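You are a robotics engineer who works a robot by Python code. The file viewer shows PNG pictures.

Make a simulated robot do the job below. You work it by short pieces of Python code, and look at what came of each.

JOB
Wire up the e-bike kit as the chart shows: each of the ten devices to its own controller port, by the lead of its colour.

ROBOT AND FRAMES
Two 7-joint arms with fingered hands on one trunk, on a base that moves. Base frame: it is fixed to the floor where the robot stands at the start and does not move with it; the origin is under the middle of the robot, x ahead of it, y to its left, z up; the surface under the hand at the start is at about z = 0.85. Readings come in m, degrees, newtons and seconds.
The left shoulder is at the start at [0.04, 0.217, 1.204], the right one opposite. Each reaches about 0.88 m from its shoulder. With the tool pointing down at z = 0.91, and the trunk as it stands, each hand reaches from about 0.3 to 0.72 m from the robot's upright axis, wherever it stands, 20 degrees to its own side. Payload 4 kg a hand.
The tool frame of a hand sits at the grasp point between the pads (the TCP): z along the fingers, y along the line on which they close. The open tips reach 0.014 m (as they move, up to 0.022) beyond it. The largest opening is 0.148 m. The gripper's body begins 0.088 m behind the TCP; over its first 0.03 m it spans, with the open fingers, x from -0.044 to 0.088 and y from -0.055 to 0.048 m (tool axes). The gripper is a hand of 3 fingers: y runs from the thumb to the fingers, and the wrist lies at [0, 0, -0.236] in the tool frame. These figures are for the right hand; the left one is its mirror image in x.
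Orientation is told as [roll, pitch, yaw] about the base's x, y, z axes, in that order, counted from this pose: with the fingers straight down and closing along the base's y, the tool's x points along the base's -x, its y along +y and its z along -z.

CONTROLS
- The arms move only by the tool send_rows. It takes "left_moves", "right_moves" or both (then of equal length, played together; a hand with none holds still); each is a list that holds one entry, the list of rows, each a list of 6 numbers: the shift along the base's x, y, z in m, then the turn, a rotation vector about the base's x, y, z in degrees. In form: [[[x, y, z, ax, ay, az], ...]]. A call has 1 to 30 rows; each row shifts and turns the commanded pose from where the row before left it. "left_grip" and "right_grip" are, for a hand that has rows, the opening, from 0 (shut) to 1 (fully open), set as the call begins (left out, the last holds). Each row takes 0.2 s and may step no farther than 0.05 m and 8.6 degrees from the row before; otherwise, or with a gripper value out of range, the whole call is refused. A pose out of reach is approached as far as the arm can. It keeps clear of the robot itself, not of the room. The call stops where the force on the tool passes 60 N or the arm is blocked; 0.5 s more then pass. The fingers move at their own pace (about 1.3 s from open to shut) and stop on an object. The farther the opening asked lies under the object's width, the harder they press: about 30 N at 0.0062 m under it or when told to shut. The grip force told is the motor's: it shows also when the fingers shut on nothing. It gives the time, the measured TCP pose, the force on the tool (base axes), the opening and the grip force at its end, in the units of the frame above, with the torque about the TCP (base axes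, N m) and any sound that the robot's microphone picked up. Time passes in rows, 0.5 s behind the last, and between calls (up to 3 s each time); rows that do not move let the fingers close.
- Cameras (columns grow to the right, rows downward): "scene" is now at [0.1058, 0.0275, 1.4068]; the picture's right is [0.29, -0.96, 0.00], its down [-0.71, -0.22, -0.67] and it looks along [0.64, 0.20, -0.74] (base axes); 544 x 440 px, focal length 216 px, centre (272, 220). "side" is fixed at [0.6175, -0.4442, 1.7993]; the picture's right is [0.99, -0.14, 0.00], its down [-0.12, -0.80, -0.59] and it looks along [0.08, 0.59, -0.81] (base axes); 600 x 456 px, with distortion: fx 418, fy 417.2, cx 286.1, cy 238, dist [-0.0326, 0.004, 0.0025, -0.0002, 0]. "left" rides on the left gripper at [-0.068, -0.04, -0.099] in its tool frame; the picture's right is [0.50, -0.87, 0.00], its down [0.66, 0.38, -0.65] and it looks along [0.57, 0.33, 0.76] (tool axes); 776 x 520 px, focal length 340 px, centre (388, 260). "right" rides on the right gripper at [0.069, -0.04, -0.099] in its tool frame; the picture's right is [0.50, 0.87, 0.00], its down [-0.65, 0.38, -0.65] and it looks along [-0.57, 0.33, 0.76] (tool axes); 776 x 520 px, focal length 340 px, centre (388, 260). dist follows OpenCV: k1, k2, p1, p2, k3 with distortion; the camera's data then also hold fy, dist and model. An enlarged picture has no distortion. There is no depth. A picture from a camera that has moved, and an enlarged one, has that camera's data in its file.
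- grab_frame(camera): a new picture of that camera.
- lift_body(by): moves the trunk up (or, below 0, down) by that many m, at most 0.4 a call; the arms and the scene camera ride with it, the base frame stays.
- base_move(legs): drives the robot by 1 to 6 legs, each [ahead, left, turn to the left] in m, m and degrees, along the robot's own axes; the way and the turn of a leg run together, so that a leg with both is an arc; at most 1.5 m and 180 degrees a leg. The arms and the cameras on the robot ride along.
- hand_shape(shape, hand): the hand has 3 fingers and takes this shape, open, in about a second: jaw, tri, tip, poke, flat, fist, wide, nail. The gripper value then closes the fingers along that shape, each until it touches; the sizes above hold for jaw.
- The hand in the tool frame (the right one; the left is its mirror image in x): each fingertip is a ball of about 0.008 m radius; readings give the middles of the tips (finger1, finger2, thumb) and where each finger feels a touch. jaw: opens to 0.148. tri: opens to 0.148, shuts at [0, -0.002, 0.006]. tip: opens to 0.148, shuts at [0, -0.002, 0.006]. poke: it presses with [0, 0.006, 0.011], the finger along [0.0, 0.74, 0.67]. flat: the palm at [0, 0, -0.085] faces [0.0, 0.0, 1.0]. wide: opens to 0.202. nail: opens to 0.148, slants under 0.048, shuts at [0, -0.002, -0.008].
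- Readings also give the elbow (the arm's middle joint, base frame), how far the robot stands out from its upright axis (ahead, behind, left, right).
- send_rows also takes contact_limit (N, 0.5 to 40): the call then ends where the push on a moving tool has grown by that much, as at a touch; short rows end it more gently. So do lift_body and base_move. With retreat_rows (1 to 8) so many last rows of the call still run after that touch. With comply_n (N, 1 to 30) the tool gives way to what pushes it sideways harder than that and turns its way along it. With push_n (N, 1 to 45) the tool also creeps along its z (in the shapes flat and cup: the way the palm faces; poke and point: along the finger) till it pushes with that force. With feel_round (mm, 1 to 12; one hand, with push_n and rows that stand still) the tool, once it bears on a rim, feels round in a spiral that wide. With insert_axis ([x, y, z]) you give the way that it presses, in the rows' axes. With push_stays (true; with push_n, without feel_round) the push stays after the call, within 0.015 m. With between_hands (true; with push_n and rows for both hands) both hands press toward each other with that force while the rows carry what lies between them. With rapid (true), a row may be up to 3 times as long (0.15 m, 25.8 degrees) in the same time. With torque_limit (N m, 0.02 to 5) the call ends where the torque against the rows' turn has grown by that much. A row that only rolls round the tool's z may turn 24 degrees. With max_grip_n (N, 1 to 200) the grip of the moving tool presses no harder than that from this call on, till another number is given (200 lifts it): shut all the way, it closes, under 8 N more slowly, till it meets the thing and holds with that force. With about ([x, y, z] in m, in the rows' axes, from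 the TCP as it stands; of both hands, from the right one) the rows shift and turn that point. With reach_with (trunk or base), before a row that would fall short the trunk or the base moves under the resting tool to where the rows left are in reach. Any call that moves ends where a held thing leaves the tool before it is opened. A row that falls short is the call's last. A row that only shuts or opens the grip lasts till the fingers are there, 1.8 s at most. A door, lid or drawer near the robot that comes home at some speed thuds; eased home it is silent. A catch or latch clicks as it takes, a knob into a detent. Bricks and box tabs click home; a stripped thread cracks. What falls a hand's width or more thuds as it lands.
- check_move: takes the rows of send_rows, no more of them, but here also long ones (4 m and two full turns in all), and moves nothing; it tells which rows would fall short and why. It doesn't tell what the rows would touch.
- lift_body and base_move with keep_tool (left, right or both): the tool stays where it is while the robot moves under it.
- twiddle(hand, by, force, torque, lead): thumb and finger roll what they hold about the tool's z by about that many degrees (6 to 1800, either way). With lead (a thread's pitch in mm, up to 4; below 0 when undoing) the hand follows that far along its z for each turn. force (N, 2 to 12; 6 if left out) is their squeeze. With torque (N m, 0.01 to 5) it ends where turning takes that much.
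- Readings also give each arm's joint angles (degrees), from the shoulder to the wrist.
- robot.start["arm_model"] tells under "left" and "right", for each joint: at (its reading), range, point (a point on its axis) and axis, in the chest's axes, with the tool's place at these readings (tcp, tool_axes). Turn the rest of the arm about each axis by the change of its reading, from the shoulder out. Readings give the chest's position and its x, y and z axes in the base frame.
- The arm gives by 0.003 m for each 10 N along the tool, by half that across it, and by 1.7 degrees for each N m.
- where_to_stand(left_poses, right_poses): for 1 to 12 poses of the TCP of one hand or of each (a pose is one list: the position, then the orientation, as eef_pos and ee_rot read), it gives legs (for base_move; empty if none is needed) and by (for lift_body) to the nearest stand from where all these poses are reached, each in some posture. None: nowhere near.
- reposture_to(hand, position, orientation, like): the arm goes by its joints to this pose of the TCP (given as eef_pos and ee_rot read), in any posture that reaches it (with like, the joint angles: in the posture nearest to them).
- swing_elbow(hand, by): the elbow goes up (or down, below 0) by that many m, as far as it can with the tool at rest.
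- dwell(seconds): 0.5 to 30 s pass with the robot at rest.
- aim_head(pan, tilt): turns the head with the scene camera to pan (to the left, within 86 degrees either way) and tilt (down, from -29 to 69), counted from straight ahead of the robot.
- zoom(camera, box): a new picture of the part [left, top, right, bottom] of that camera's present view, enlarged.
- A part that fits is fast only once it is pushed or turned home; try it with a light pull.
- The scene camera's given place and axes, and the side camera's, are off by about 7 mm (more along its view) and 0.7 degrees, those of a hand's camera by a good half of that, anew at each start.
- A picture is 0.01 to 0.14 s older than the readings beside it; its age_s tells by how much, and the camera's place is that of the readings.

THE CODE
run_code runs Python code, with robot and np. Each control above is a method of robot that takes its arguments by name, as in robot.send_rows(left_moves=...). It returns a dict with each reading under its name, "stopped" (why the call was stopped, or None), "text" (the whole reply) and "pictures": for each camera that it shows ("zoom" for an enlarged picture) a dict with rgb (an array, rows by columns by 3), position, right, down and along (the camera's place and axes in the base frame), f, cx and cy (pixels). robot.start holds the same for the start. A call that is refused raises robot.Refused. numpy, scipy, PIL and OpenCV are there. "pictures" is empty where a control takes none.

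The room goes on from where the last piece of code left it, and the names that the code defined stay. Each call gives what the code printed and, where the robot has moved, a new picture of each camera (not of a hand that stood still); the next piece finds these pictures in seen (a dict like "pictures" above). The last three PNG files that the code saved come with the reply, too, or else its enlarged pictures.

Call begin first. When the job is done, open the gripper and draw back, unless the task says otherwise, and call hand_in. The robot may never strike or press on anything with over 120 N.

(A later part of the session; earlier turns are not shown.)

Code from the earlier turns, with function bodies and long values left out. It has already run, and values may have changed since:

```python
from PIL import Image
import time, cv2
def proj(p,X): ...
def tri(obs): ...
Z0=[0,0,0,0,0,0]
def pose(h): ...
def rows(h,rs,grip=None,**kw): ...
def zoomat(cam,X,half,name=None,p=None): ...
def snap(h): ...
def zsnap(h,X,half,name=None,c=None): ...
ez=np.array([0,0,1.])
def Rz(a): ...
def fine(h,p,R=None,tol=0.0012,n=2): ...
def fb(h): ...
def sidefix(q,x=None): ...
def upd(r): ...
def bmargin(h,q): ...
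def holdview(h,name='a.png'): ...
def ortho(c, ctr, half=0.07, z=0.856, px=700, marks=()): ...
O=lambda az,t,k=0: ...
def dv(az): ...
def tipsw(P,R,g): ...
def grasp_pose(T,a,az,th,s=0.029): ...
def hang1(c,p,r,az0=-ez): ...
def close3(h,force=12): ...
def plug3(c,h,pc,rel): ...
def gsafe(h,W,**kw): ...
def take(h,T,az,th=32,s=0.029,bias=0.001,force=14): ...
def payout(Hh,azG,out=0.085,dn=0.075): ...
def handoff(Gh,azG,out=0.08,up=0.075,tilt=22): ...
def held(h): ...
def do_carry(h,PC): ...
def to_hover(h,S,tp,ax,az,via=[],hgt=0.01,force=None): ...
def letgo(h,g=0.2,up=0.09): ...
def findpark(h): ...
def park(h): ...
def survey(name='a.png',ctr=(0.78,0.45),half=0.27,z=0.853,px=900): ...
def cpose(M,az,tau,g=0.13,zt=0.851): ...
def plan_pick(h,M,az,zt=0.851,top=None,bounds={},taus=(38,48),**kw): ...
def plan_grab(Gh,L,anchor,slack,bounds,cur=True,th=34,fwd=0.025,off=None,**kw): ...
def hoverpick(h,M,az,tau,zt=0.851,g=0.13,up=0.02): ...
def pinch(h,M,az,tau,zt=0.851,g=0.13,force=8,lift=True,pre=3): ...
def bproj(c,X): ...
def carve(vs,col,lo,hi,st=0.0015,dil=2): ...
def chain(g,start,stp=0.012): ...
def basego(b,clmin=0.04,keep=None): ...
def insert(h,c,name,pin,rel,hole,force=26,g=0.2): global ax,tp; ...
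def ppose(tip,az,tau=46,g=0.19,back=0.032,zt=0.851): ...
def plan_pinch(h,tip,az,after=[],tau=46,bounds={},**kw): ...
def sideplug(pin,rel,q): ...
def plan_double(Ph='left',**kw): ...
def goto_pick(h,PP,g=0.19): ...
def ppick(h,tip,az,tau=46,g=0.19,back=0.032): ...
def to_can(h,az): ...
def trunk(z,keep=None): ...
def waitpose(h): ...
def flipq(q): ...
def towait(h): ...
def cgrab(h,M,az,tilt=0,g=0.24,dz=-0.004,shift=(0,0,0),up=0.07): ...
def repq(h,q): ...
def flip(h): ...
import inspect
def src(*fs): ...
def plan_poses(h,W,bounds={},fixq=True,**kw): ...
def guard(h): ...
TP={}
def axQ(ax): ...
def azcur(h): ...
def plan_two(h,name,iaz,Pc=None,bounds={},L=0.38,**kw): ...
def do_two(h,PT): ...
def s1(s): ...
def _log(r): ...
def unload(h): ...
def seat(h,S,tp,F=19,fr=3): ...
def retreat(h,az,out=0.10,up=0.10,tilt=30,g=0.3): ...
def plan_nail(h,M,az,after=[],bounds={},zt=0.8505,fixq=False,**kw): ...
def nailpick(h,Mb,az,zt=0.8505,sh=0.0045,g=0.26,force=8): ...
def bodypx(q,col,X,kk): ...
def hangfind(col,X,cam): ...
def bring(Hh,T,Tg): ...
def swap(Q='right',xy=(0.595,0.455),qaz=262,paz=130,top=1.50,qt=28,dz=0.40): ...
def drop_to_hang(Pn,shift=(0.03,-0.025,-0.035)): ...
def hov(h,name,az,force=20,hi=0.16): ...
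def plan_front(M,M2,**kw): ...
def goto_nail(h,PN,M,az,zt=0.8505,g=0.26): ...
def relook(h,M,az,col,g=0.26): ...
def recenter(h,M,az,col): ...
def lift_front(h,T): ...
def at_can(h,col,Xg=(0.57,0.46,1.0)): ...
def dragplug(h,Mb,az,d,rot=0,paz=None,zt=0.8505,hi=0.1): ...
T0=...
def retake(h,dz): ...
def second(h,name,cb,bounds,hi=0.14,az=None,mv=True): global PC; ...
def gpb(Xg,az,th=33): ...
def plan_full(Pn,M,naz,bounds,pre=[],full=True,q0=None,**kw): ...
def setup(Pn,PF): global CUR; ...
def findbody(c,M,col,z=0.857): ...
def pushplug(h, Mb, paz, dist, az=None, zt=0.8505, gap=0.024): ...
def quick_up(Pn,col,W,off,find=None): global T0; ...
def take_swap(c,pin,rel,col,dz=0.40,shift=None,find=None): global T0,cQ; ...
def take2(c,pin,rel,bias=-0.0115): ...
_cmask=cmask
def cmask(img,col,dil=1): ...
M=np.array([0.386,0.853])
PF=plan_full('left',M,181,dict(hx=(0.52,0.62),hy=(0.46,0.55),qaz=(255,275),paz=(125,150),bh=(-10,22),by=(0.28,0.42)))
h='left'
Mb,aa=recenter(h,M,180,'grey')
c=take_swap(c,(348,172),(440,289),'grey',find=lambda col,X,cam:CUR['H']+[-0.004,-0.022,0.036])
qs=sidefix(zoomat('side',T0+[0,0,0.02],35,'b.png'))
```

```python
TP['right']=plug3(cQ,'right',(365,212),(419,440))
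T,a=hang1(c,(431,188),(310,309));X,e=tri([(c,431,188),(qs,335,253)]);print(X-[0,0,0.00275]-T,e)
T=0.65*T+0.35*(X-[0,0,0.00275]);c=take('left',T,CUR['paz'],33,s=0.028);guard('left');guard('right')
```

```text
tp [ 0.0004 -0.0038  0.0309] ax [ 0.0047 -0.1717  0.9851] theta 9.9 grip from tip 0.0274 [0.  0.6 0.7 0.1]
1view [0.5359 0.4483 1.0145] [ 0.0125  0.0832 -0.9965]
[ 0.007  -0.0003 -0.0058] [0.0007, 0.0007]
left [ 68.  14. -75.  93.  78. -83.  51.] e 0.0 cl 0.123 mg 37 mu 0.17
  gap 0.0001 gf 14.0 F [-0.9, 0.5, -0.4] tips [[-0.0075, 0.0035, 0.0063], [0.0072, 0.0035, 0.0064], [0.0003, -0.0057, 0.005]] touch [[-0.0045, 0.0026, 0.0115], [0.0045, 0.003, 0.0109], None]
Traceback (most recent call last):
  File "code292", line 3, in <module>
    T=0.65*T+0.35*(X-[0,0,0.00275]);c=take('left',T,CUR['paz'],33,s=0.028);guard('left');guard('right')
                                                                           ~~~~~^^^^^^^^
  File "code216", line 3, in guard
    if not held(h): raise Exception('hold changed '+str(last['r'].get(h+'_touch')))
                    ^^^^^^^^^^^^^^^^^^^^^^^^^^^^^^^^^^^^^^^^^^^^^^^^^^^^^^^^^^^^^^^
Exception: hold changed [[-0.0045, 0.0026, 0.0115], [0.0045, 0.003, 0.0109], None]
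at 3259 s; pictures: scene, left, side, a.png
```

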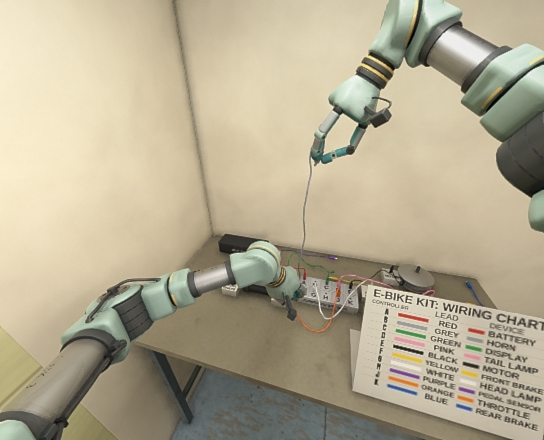

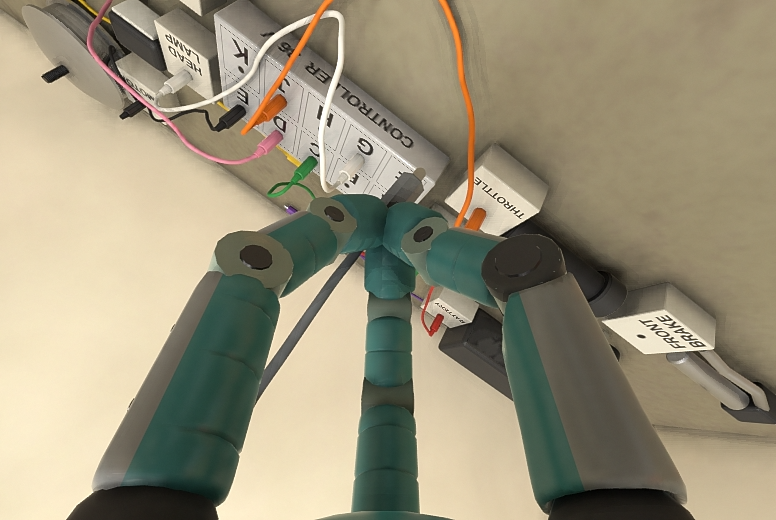

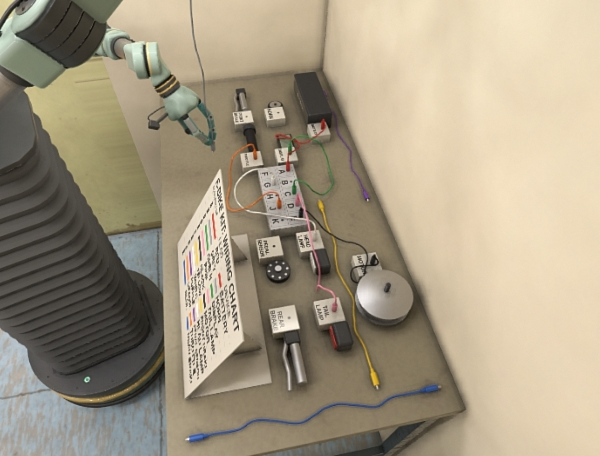

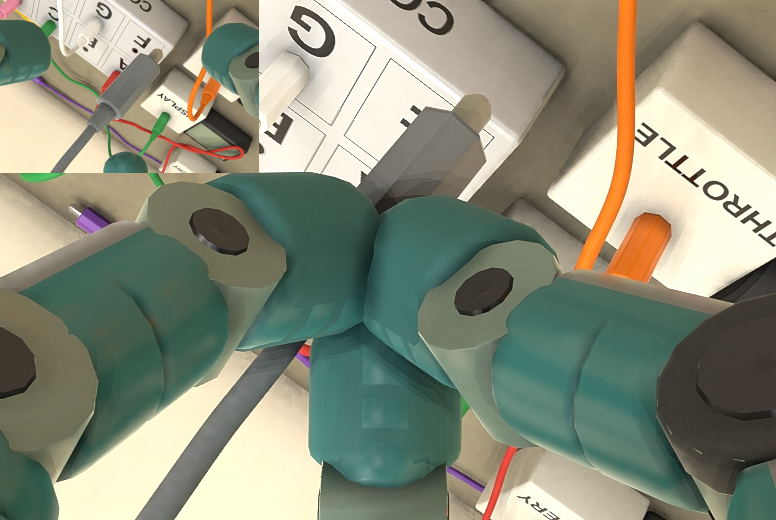

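```python
h='left';rows(h,[Z0]*3,grip=0.2);rows(h,[Z0]*3,grip=0.42);upd(robot.dwell(seconds=2.5));fb('right')
c2=holdview(h,'a.png');qs=sidefix(zoomat('side',T+[0,0,0.02],25,'b.png'));print(tipsw(*pose(h),0.42),[proj(qs,x) for x in tipsw(*pose(h),0.42)])
```

```text
gap 0.0162 gf 14.2 F [0.5, 0.3, -0.8] tips [[0.01, 0.0048, 0.0037], [-0.0114, 0.0063, 0.0033], [0.0, -0.0129, 0.0039]] touch [[0.0051, 0.0021, 0.0032], [-0.0055, 0.0043, 0.0034], [-0.0012, -0.0056, 0.0044]]
[[0.5365 0.411  1.052 ]
 [0.5705 0.4695 1.0518]
 [0.5109 0.4648 1.02  ]] [array([276.8858, 218.7473]), array([414.7997,  32.542 ]), array([178.3653, 179.2845])]
at 3264 s; pictures: scene, left, side, a.png, b.png
```

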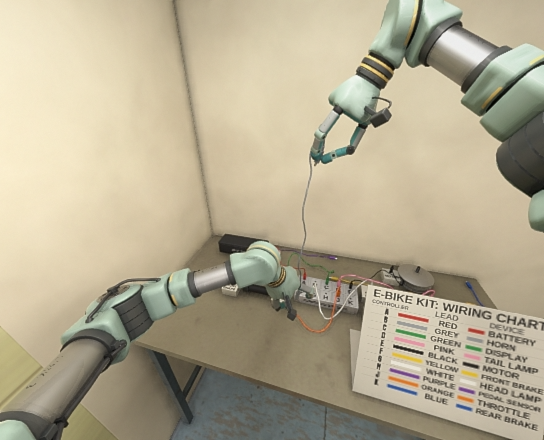

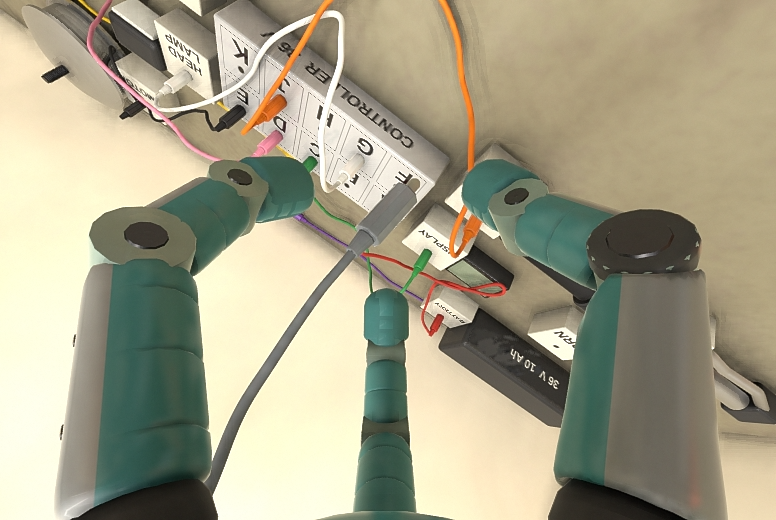

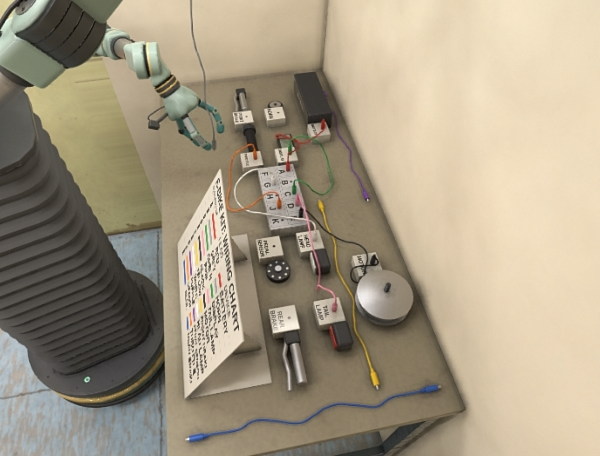

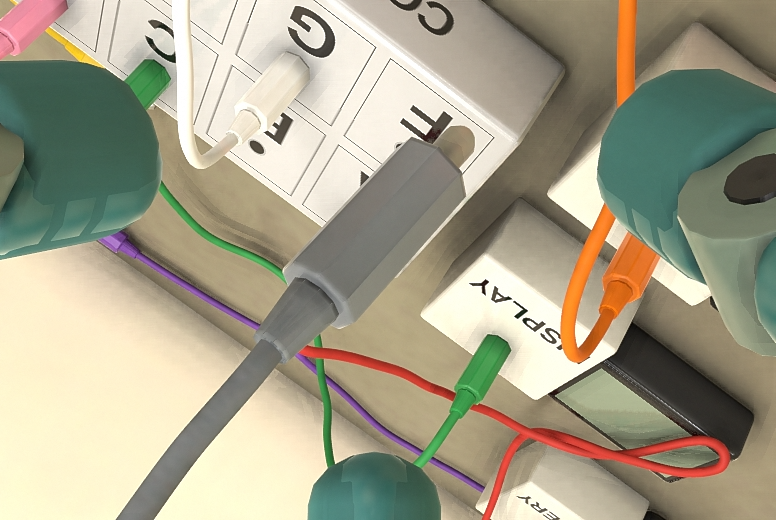

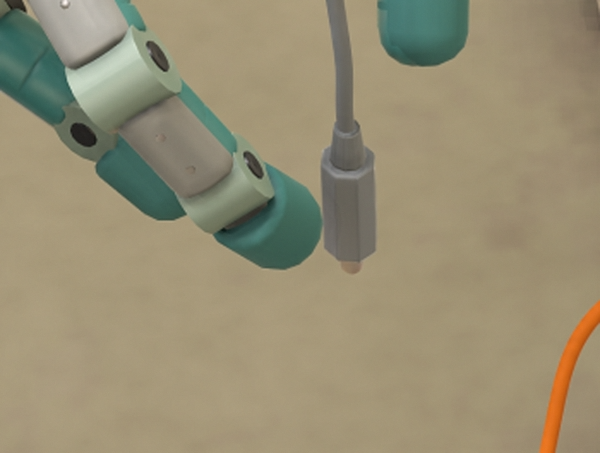

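```python
Xp,e=tri([(c2,457,141),(qs,345,261)]);Xr,e2=tri([(c2,273,343),(qs,340,127)]);print(Xp,Xr,e,e2,np.linalg.norm(Xp-Xr));T1,a=hang1(c2,(457,141),(273,343))
Tn=np.r_[(Xp[:2]+Xr[:2])/2,((Xp[2]-0.00275)+(Xr[2]-0.04825))/2];print(Tn-T,T1-T)
Pg,Rg=grasp_pose(Tn,-ez,CUR['paz'],33,0.028);Pg=Pg-dv(CUR['paz'])*0.002
gsafe(h,[(Pg,Rg)],step=0.004);fine(h,Pg,Rg,tol=0.0008);upd(robot.dwell(seconds=1.0));close3(h,14);c=holdview(h,'a.png')
```

```text
[0.5469 0.4448 1.0074] [0.5517 0.4402 1.0507] [0.0003, 0.0003] [0.0005, 0.0005] 0.04374087738250587
1view [0.5466 0.4449 1.0047] [ 0.0002  0.1078 -0.9942]
[ 0.0109 -0.0057 -0.0089] [ 0.0082 -0.0033 -0.0078]
left [ 68.  12. -75.  89.  77. -82.  49.] e 0.0 cl 0.113 mg 35 mu 0.177
  gap 0.0175 gf 13.9 F [-0.5, 0.4, -0.7] tips [[-0.0111, 0.0055, 0.0041], [0.0103, 0.0053, 0.0041], [-0.0005, -0.0129, 0.0042]] touch [[-0.0063, 0.0024, 0.0028], [0.0054, 0.0023, 0.0039], [-0.0015, -0.0081, 0.0066]]
at 3277 s; pictures: scene, left, side, a.png
```

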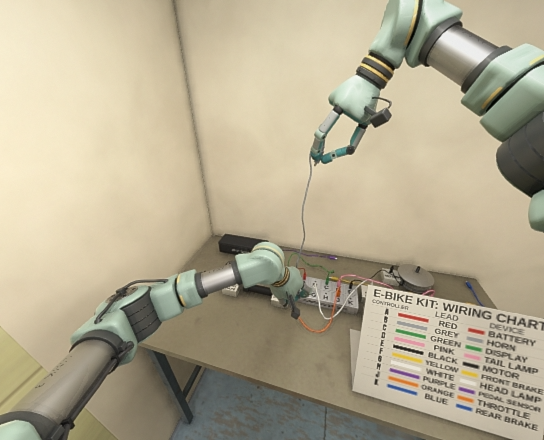

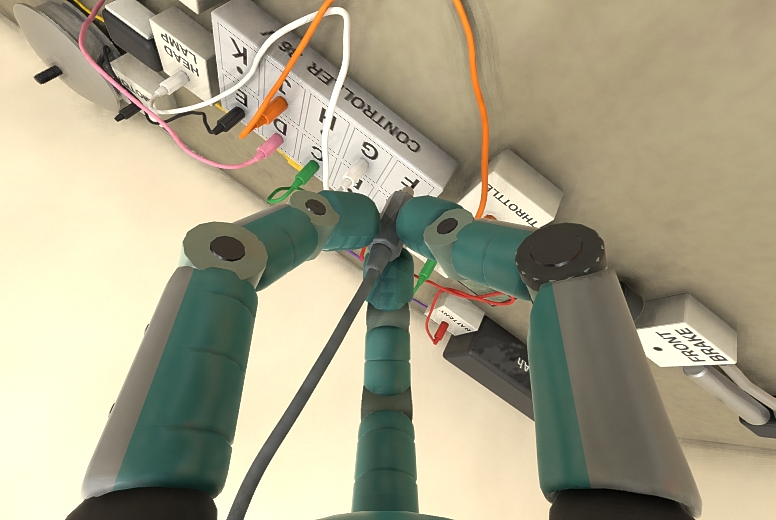

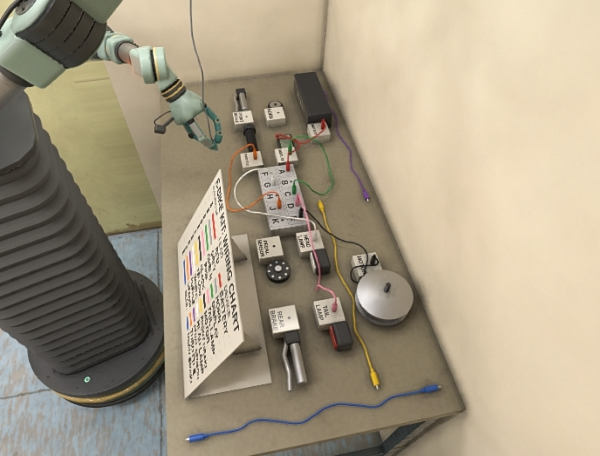

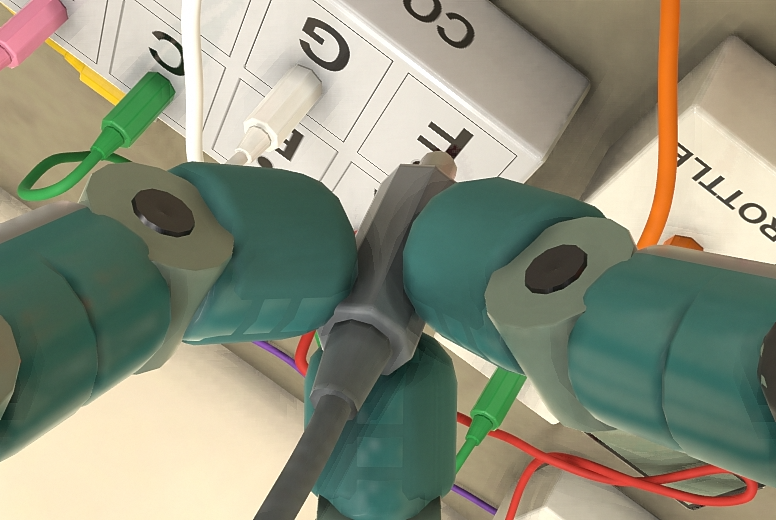

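```python
TP['left']=plug3(c,'left',(438,166),(334,400))
PT=plan_two('left','horn',(140,185),Pc=(0.64,0.62,1.09),bounds=dict(ox=(0.6,0.78),oy=(0.42,0.56),oz=(1.12,1.28),bh=(-15,20),by=(0.36,0.55),bz=(1.2,1.333)))
assert PT['sc']>25
do_two('left',PT);c=hov('left','horn',PT['x']['iaz'],hi=0.13);fb('right')
```

```text
tp [-0.0011 -0.0107  0.0346] ax [ 0.0225 -0.3307  0.9435] theta 19.4 grip from tip 0.0316 [-0.  -1.4  1.2  0.5]
score 41.1 mg 34 cl 0.076 mu 0.104 err 0.0000 b [0.064 0.408 2.339 1.261] {'bx': 0.01, 'by': 0.41, 'bh': 2.34, 'bz': 1.26, 'iaz': 184.06, 'ox': 0.67, 'oy': 0.44, 'oz': 1.12, 'od': 1.1, 'ot': 36.59}
   left [ 79.  11. -70.  53.  93. -87.  34.] [ 70.  27. -70.  46.  87. -79.  42.]
   right [103.  28. -84.  61. -95.  96. 112.] [ 92.  19. -84.  66. -90.  84. 109.]
base path tr 0.09 34
base [0.066  0.4024 2.2    1.332 ] None
trunk [0.0696, 0.405, 1.2629] None
[  85.1   42.9  -74.6  104.8  103.4 -101.9   76.6] [ 90.5  19.5 -80.3  67.4 -93.3  85.5 110.6] [array([0.0861]), array([0.0767])]
left [ 71.  30. -67.  51.  88. -84.  45.] e 0.0 cl 0.086 mg 39 mu 0.126
left t 3315.4 pos [0.765, 0.7396, 0.9305] rot [19.6, -1.0, -86.5] F [-0.2, -0.8, -0.5] gap 0.0168 gf 19.8 stop None
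  gap 0.0168 gf 19.8 F [-0.2, -0.8, -0.5] tips [[-0.01, 0.0053, 0.0035], [0.0083, 0.0048, 0.0032], [-0.0001, -0.0119, 0.0039]] touch [[-0.0056, 0.0042, 0.0038], [0.0046, 0.004, 0.0026], [-0.0007, -0.0076, 0.0051]]
hole [420.3487 186.8077] pin [390.3 240.6] rel [287.0059 473.0117]
  gap 0.0162 gf 14.4 F [0.6, 0.8, 0.1] tips [[0.01, 0.0048, 0.0037], [-0.0114, 0.0063, 0.0033], [0.0, -0.0129, 0.0039]] touch [[0.0052, 0.0031, 0.0033], [-0.0052, 0.004, 0.0026], [-0.0008, -0.0067, 0.0055]]
at 3315 s; pictures: scene, right, left, side, a.png
```

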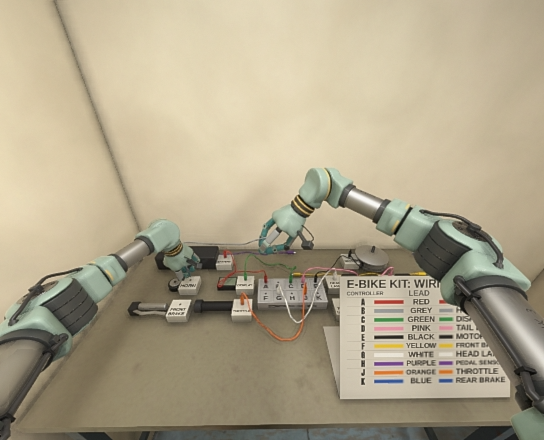

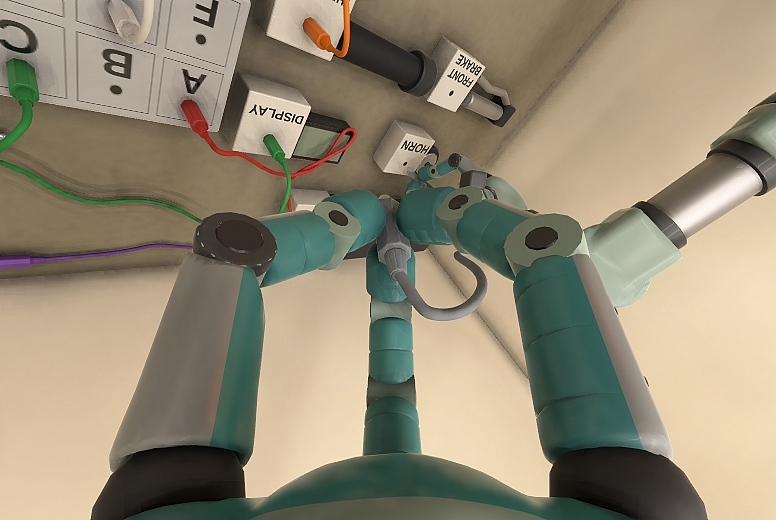

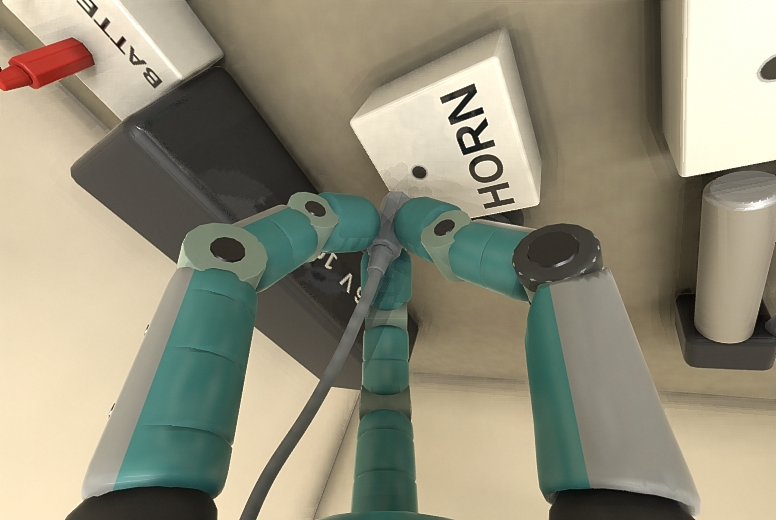

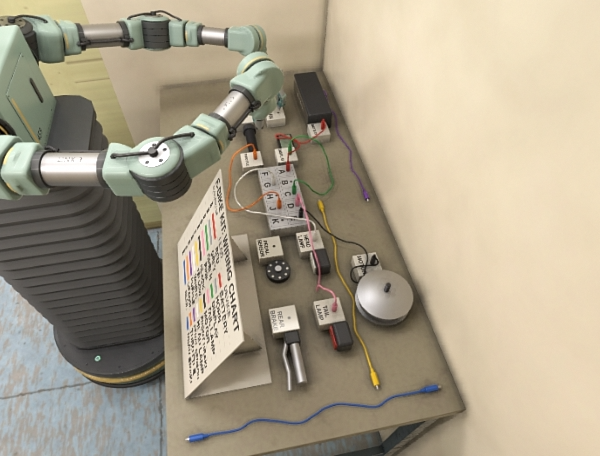

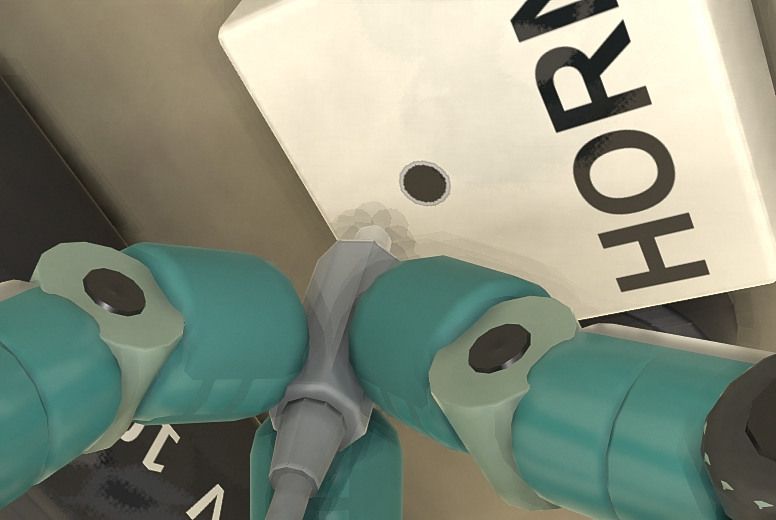

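```python
ok=insert('left',c,'horn',(374,241),(293,479),(425,184));fb('right')
if ok:
    retreat('left',180,0.10,0.16)
    c=second('right','B',((0.70,0.79),(0.42,0.47),(1.08,1.14)),dict(bh=(5,31),by=(0.3,0.425)),az=242,mv=False,hi=0.13)
```

```text
tp [-0.0018 -0.0082  0.0357] ax [-0.0162 -0.2753  0.9612] theta 16.0 grip from tip 0.033 [-0.  -1.   0.9  0.3]
hole px [425 184] vs map [-0.0009 -0.0003  0.    ] tip-hole [0.0052 0.0001 0.0095] tilt [ 1.7  3.7 -0. ]
stop stopped in row 12 (left hand): the force on the tool changed by as muc tip rel [-0.0015 -0.001  -0.0043] F [-0.77, 0.46, -0.37]
  gap 0.017 gf 26.3 F [-0.8, -0.2, -0.4] tips [[-0.01, 0.0053, 0.0035], [0.0083, 0.0048, 0.0032], [-0.0004, -0.0112, 0.0034]] touch [[-0.0056, 0.0043, 0.0029], [0.0047, 0.0047, 0.0037], [-0.0009, -0.0068, 0.0053]]
   HEARD snap
push 19 tip rel [-0.0001 -0.0027 -0.0133] [-2.1, 1.6, 16.0]
  gap 0.0174 gf 25.6 F [1.9, 0.2, 3.3] tips [[-0.0095, 0.0057, 0.002], [0.0085, 0.0063, 0.0038], [-0.0004, -0.0112, 0.0034]] touch [[-0.0067, 0.0041, 0.0025], [0.0048, 0.0039, 0.0035], [-0.0014, -0.0069, 0.0039]]
left t 3333.3 pos [0.7614, 0.7374, 0.9983] rot [15.9, 0.7, -86.3] F [-0.6, -0.1, -0.7] gap 0.0289 gf 0.1 stop None
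horn SEATED
  gap 0.0163 gf 13.7 F [0.0, -0.5, 0.1] tips [[0.0102, 0.0044, 0.0038], [-0.0114, 0.0063, 0.0033], [0.0, -0.0129, 0.0039]] touch [[0.0047, 0.0029, 0.0025], [-0.0058, 0.004, 0.0028], [-0.0003, -0.006, 0.0042]]
left [  91.   53.  -73.   99.  105. -103.   74.] e 0.0 cl 0.04 mg 45 mu 0.176
left t 3341.7 pos [0.6601, 0.7374, 1.1592] rot [30.1, 0.1, -90.1] F [-0.3, 0.2, 0.7] gap 0.0436 gf 0.0 stop None
trunk [0.0695, 0.4039, 1.3334] None
transit score 0.045 [[148.0, 30.0, -125.0, 113.0, 142.0, -76.0, 50.0]]
score 30.9 mg 27 cl 0.036 mu 1.000 err 0.0000 b [ 0.056  0.425 24.929  1.333] {'bx': 0.02, 'by': 0.42, 'bh': 24.93, 'bz': 1.33, 'cx': 0.78, 'cy': 0.44, 'cz': 1.12, 'ct': 35.0, 'd1': -26.63, 'd2': 2.14}
   right [ 85.  15. -82.  58. -98.  76. 120.] [  71.   36.  -90.   55. -113.   74.  135.]
az0 272.62573352514363 az 248.14030719563567
right [ 86.   8. -84.  43. -97.  71. 126.] e 0.0 cl 0.089 mg 31 mu 0.19
base path tr 0.072 26
base [ 0.0506  0.4299 25.4     1.3324] None
[  82.1   50.4  -79.4   77.  -105.2   69.6  143.3] [  82.   50.  -80.   77. -105.   69.  145.] [0.112]
right [  73.   38.  -89.   58. -114.   77.  135.] e 0.0 cl 0.05 mg 32 mu 0.361
right t 3366.9 pos [0.7569, 0.4011, 0.9324] rot [10.0, -0.3, -22.1] F [0.3, 0.2, -1.3] gap 0.0144 gf 20.1 stop None
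  gap 0.0144 gf 20.1 F [0.3, 0.2, -1.3] tips [[0.0095, 0.0057, 0.0043], [-0.0089, 0.0057, 0.0038], [0.0, -0.011, 0.0039]] touch [[0.0057, 0.0037, 0.0034], [-0.0059, 0.0035, 0.0036], [0.0003, -0.0064, 0.0049]]
hole [371.5581 192.333 ] pin [382.8 244.7] rel [436.4265 471.1231]
at 3367 s; pictures: scene, right, left, side, a.png
```

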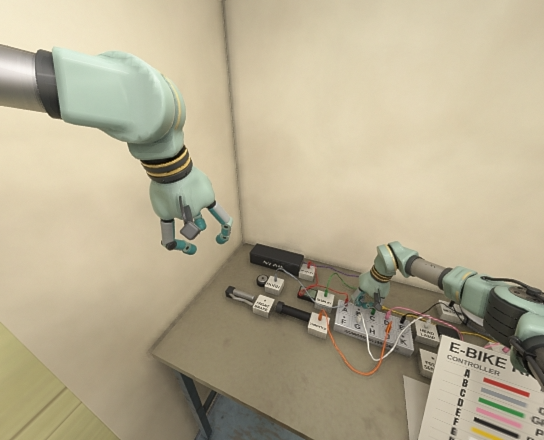

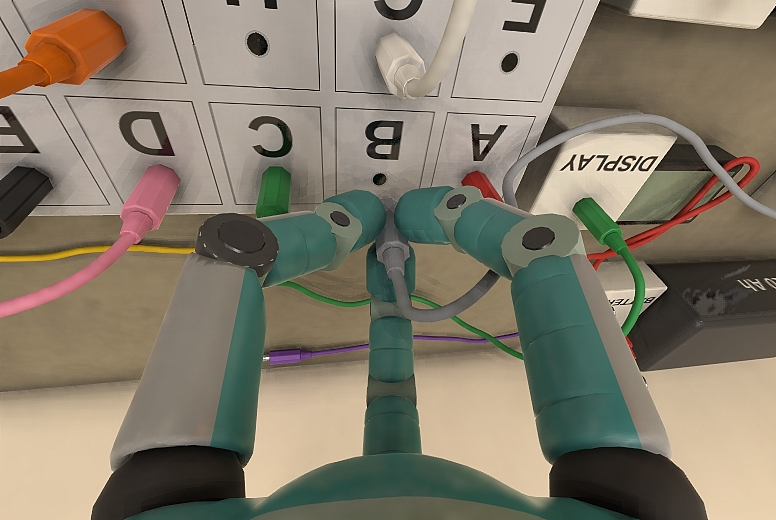

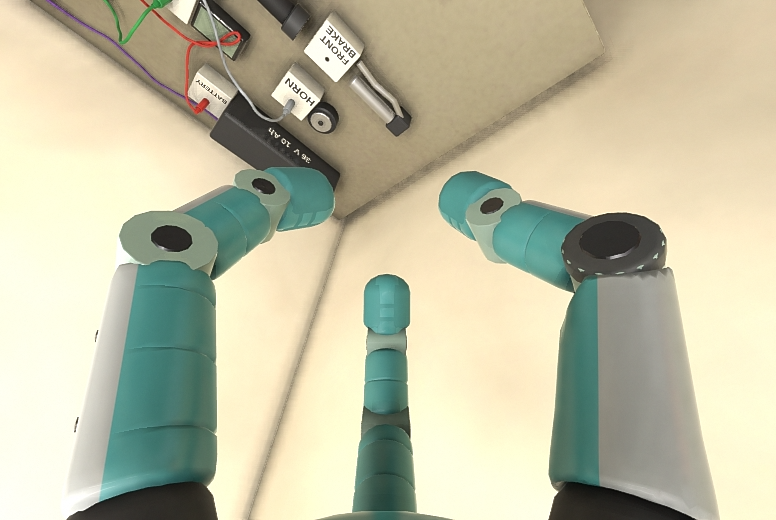

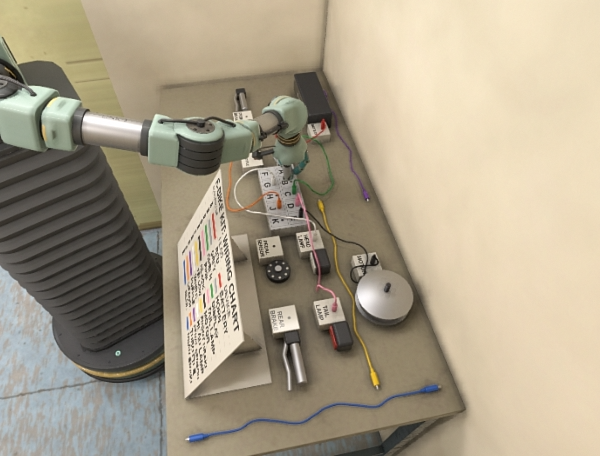

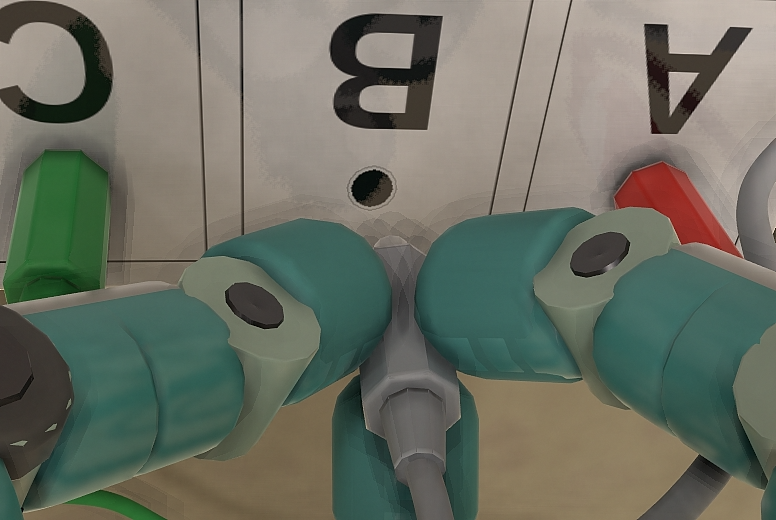

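```python
ok=insert('right',c,'B',(391,250),(421,469),(372,188))
if ok:
    retreat('right',245,0.05,0.2,tilt=20);c=snap('right');Image.fromarray(ortho(c,(0.88,0.42),0.17,0.856,700)).save('a.png')
    q1=survey('b.png',(0.72,-0.05),0.30,px=800)
```

```text
tp [ 0.0002 -0.0021  0.0311] ax [ 0.0018 -0.0913  0.9958] theta 5.2 grip from tip 0.0272 [-0.   0.1  0.2  0. ]
hole px [372 188] vs map [-0.0008 -0.      0.    ] tip-hole [0.0026 0.0017 0.01  ] tilt [-4.3  2.   0. ]
stop stopped in row 12 (right hand): the force on the tool changed by as mu tip rel [-0.0017  0.0014 -0.0052] F [1.0, -0.96, -0.69]
  gap 0.0145 gf 26.3 F [1.1, -0.5, -0.8] tips [[0.0108, 0.0046, 0.0039], [-0.0089, 0.0057, 0.0038], [0.0, -0.011, 0.0039]] touch [[0.0046, 0.0031, 0.0035], [-0.0069, 0.0035, 0.0042], [0.0, -0.0056, 0.0039]]
   HEARD snap
push 19 tip rel [-0.0012  0.001  -0.0127] [-0.2, -4.6, 15.4]
  gap 0.0151 gf 25.7 F [1.9, -2.3, 1.3] tips [[0.0096, 0.005, 0.0025], [-0.01, 0.0068, 0.0047], [0.0, -0.011, 0.0039]] touch [[0.0047, 0.0027, 0.0026], [-0.0058, 0.004, 0.0028], [0.0, -0.0057, 0.0038]]
right t 3382.2 pos [0.7563, 0.4032, 0.9989] rot [5.3, 0.0, -22.0] F [-0.3, -0.1, 0.4] gap 0.0311 gf 0.2 stop None
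B SEATED
right [  98.   56.  -87.   83. -112.   98.  138.] e 0.0 cl 0.112 mg 34 mu 0.359
right t 3391.1 pos [0.7338, 0.358, 1.1994] rot [19.9, 0.0, -24.7] F [0.1, 0.1, -0.5] gap 0.0461 gf 0.1 stop None
at 3391 s; pictures: scene, right, side, a.png, b.png
```

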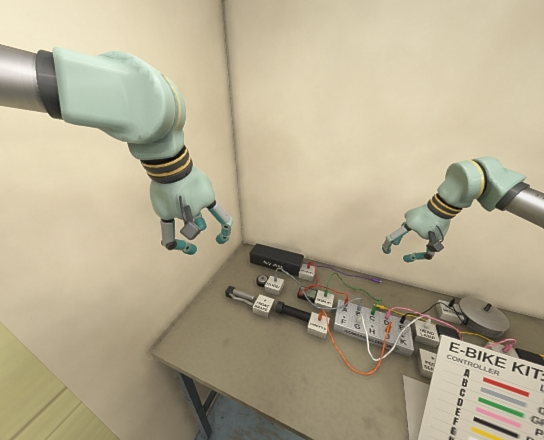

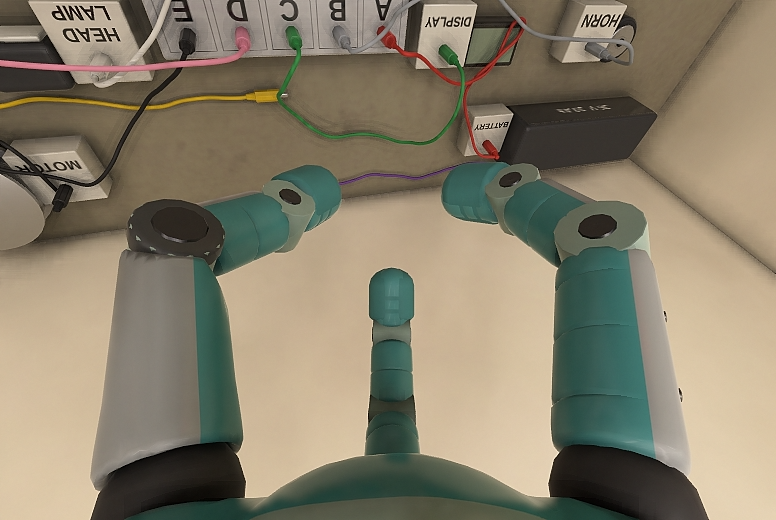

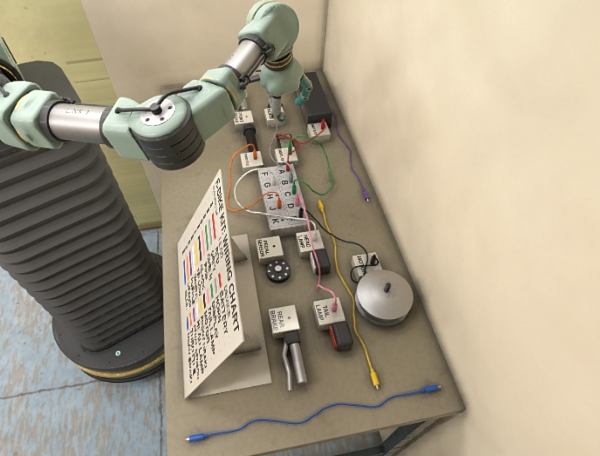

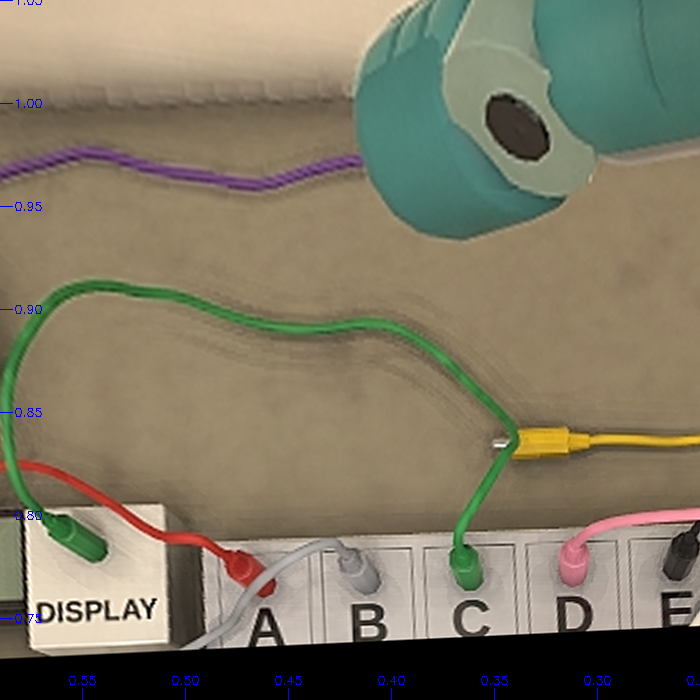

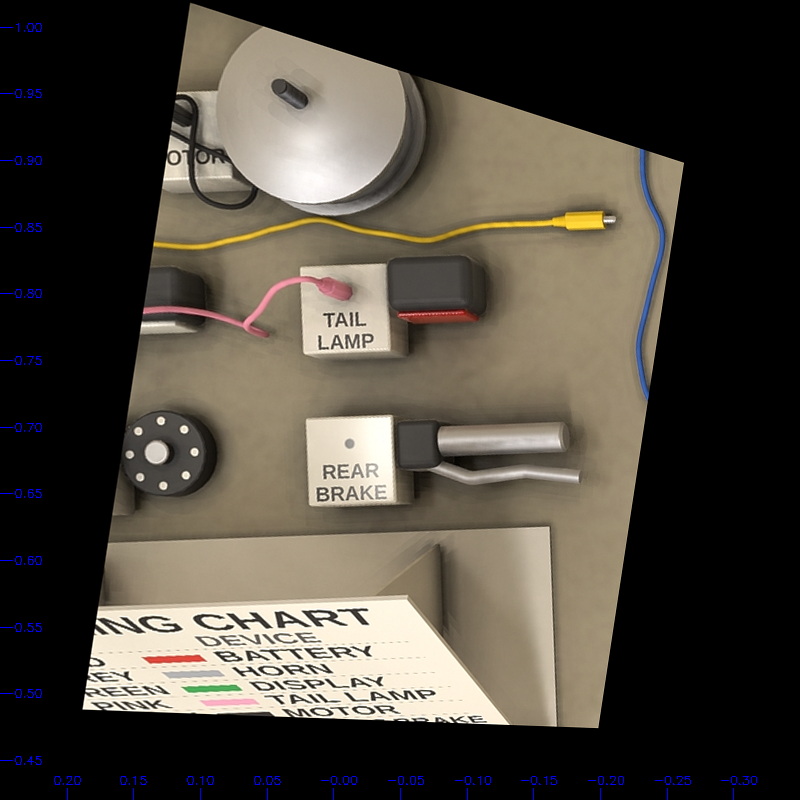

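```python
q1=survey('a.png',(0.55,-0.2),0.2,px=600)
QL0=np.array([75,26,-74,112,89,-90,60.])
M=np.array([0.479,-0.25])
PF=plan_full('right',M,270,dict(hx=(0.52,0.64),hy=(0.46,0.54),qaz=(125,165),paz=(250,285),bh=(-10,35),by=(0.1,0.42),hz=(0.99,1.02)),q0={'left':QL0,'right':np.array([75,70,-80,90,-105,90,80.])})
```

```text
score 31.8 mg 25 cl 0.042 mu 0.134 err 0.0000 b [-0.052  0.323 20.97   1.325] {'bx': 0.13, 'by': 0.32, 'bh': 20.97, 'bz': 1.32, 'hz': 0.99, 'hx': 0.53, 'hy': 0.53, 'qaz': 155.66, 'paz': 265.52}
   left [ 84.  41. -71. 119. 104. -92.  59.] [ 121.    2.  -64.   38.  138. -129.   44.]
   right [  66.   91.  -86.   67. -106.   85.   61.] [  68.   23.  -67.   82. -128.   81.  145.]
at 3391 s; pictures: a.png
```

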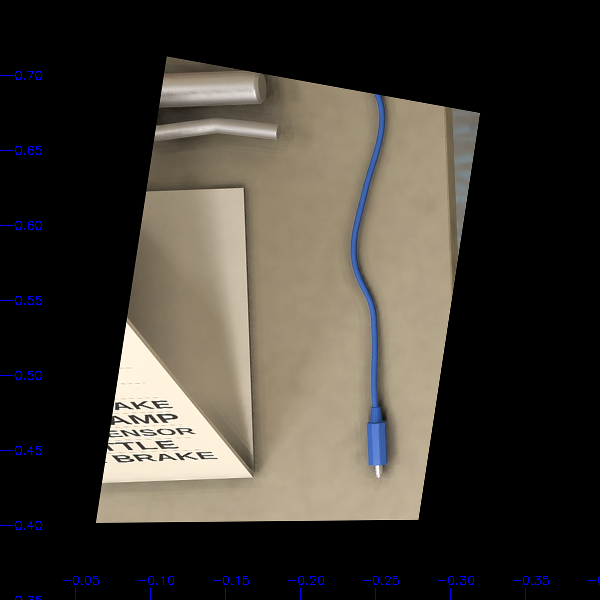

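```python
s_=inspect.getsource(plan_full).replace("pre=[],full=True","pre=[],via=None,full=True").replace("dict(b=b,**{Pn:((M+[0,0,0.2]+top)/2,oriR((naz+x['paz'])/2,20,0))}),","*([dict(b=b,**{Pn:(np.array(p,float),R_)}) for p,R_ in via] if via else [dict(b=b,**{Pn:((M+[0,0,0.2]+top)/2,oriR((naz+x['paz'])/2,20,0))})]),")
exec(s_)
M=np.array([0.455,-0.251])
WB=[(np.array([0.53,-0.25,1.12]),O(268,10)),(np.array([0.60,-0.25,1.33]),O(258,28)),(np.array([0.64,-0.22,1.51]),O(250,42)),(np.array([0.645,0.05,1.53]),O(255,42)),(np.array([0.63,0.33,1.52]),O(262,40))]
PF=plan_full('right',M,270,dict(hx=(0.52,0.64),hy=(0.46,0.54),qaz=(125,165),paz=(250,285),bh=(-10,35),by=(0.1,0.42),hz=(0.99,1.02)),via=WB,q0={'left':QL0,'right':np.array([66,91,-86,67,-106,85,61.])})
assert PF['sc']>25
h='right';setup(h,PF);gsafe(h,[(np.r_[M,1.0],O(270,0))],step=0.02);Mb,aa=recenter(h,M,270,'blue')
```

```text
score 15.6 mg 11 cl 0.042 mu 0.123 err 0.0009 b [ 0.045  0.126 16.351  1.333] {'bx': 0.04, 'by': 0.13, 'bh': 16.35, 'bz': 1.33, 'hz': 1.0, 'hx': 0.52, 'hy': 0.48, 'qaz': 164.83, 'paz': 262.46}
   left [ 80.  76. -65. 133. 110. -87.  53.] [ 130.   36.  -82.   70.  153. -127.   56.]
   right [  62.   94.  -84.  123. -125.   84.  113.] [  67.   -5.  -68.   72. -146.   85.  158.]
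Traceback (most recent call last):
  File "code299", line 6, in <module>
    assert PF['sc']>25
           ^^^^^^^^^^^
AssertionError
at 3391 s; pictures: none, as the robot has not moved
```

```python
WB=[(np.array([0.50,-0.25,1.12]),O(262,12)),(np.array([0.54,-0.25,1.33]),O(245,35)),(np.array([0.58,-0.23,1.51]),O(232,55)),(np.array([0.63,-0.10,1.53]),O(235,55)),(np.array([0.63,0.10,1.53]),O(245,50)),(np.array([0.61,0.33,1.52]),O(255,45))]
PF=plan_full('right',M,270,dict(hx=(0.52,0.64),hy=(0.46,0.54),qaz=(125,165),paz=(250,285),bh=(-10,35),by=(0.1,0.42),hz=(0.99,1.02)),via=WB,q0={'left':QL0,'right':np.array([66,91,-86,67,-106,85,61.])})
for s in PF['steps']:
    print({a:(s['q'+a].round(0).tolist(),round(bmargin(a,s['q'+a][None])[0])) for a in ('left','right') if a in s})
```

```text
score 23.8 mg 18 cl 0.042 mu 0.132 err 0.0000 b [-0.017  0.185 17.287  1.329] {'bx': 0.1, 'by': 0.18, 'bh': 17.29, 'bz': 1.33, 'hz': 1.0, 'hx': 0.53, 'hy': 0.46, 'qaz': 156.73, 'paz': 264.74}
   left [ 81.  57. -67. 123. 107. -90.  51.] [ 122.   19.  -72.   53.  146. -128.   48.]
   right [  63.   92.  -82.  104. -118.   85.   95.] [  71.    9.  -72.   73. -130.   78.  149.]
{'left': ([81.0, 57.0, -67.0, 123.0, 107.0, -90.0, 51.0], 21), 'right': ([63.0, 92.0, -82.0, 104.0, -118.0, 85.0, 95.0], 40)}
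{'right': ([50.0, 80.0, -92.0, 90.0, -114.0, 58.0, 105.0], 50)}
{'right': ([65.0, 94.0, -76.0, 106.0, -120.0, 96.0, 91.0], 38)}
{'right': ([70.0, 91.0, -66.0, 91.0, -113.0, 107.0, 82.0], 51)}
{'right': ([97.0, 82.0, -55.0, 68.0, -129.0, 143.0, 74.0], 21)}
{'right': ([129.0, 69.0, -65.0, 48.0, -129.0, 138.0, 89.0], 26)}
{'right': ([121.0, 59.0, -62.0, 56.0, -116.0, 121.0, 111.0], 43)}
{'right': ([117.0, 43.0, -64.0, 62.0, -109.0, 112.0, 127.0], 45)}
{'right': ([119.0, 14.0, -70.0, 42.0, -106.0, 105.0, 128.0], 30)}
{'left': ([69.0, 43.0, -70.0, 108.0, 88.0, -81.0, 45.0], 36), 'right': ([122.0, -2.0, -76.0, 30.0, -100.0, 109.0, 121.0], 18)}
{'left': ([65.0, 35.0, -70.0, 97.0, 82.0, -76.0, 39.0], 47)}
{'left': ([77.0, 36.0, -71.0, 93.0, 100.0, -89.0, 40.0], 51), 'right': ([112.0, 21.0, -73.0, 72.0, -100.0, 98.0, 141.0], 31)}
{'left': ([93.0, 38.0, -70.0, 82.0, 119.0, -102.0, 35.0], 45), 'right': ([96.0, 34.0, -72.0, 95.0, -105.0, 86.0, 150.0], 22)}
{'left': ([111.0, 29.0, -71.0, 65.0, 135.0, -117.0, 40.0], 29), 'right': ([80.0, 29.0, -71.0, 95.0, -117.0, 79.0, 154.0], 18)}
{'left': ([122.0, 19.0, -72.0, 53.0, 146.0, -128.0, 48.0], 18), 'right': ([72.0, 19.0, -68.0, 87.0, -127.0, 78.0, 153.0], 19)}
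{'right': ([71.0, 9.0, -72.0, 73.0, -130.0, 78.0, 149.0], 23)}
at 3391 s; pictures: none, as the robot has not moved
```

```python
h='right';setup(h,PF);gsafe(h,[(np.r_[M,1.0],O(270,0))],step=0.02);Mb,aa=recenter(h,M,270,'blue')
```

```text
base path tr 0.067 99
base [-0.0133  0.1799 17.3     1.3322] None
transit score 0.085 [[81.0, 57.0, -67.0, 123.0, 107.0, -90.0, 51.0]]
transit score 0.076 [[88.0, 90.0, -70.0, 103.0, -121.0, 97.0, 118.0], [58.0, 95.0, -63.0, 107.0, -121.0, 102.0, 88.0]]
right [  65.   92.  -86.  105. -119.   83.   97.] e 0.0 cl 0.06 mg 37 mu 0.561
right [  52.   84.  -88.   97. -117.   64.  105.] e 0.0 cl 0.025 mg 41 mu 0.55
body [ 0.4595 -0.2526] axis az 3.0 len 0.0307 wid 0.0123
at 3415 s; pictures: scene, right, left, side, a.png
```

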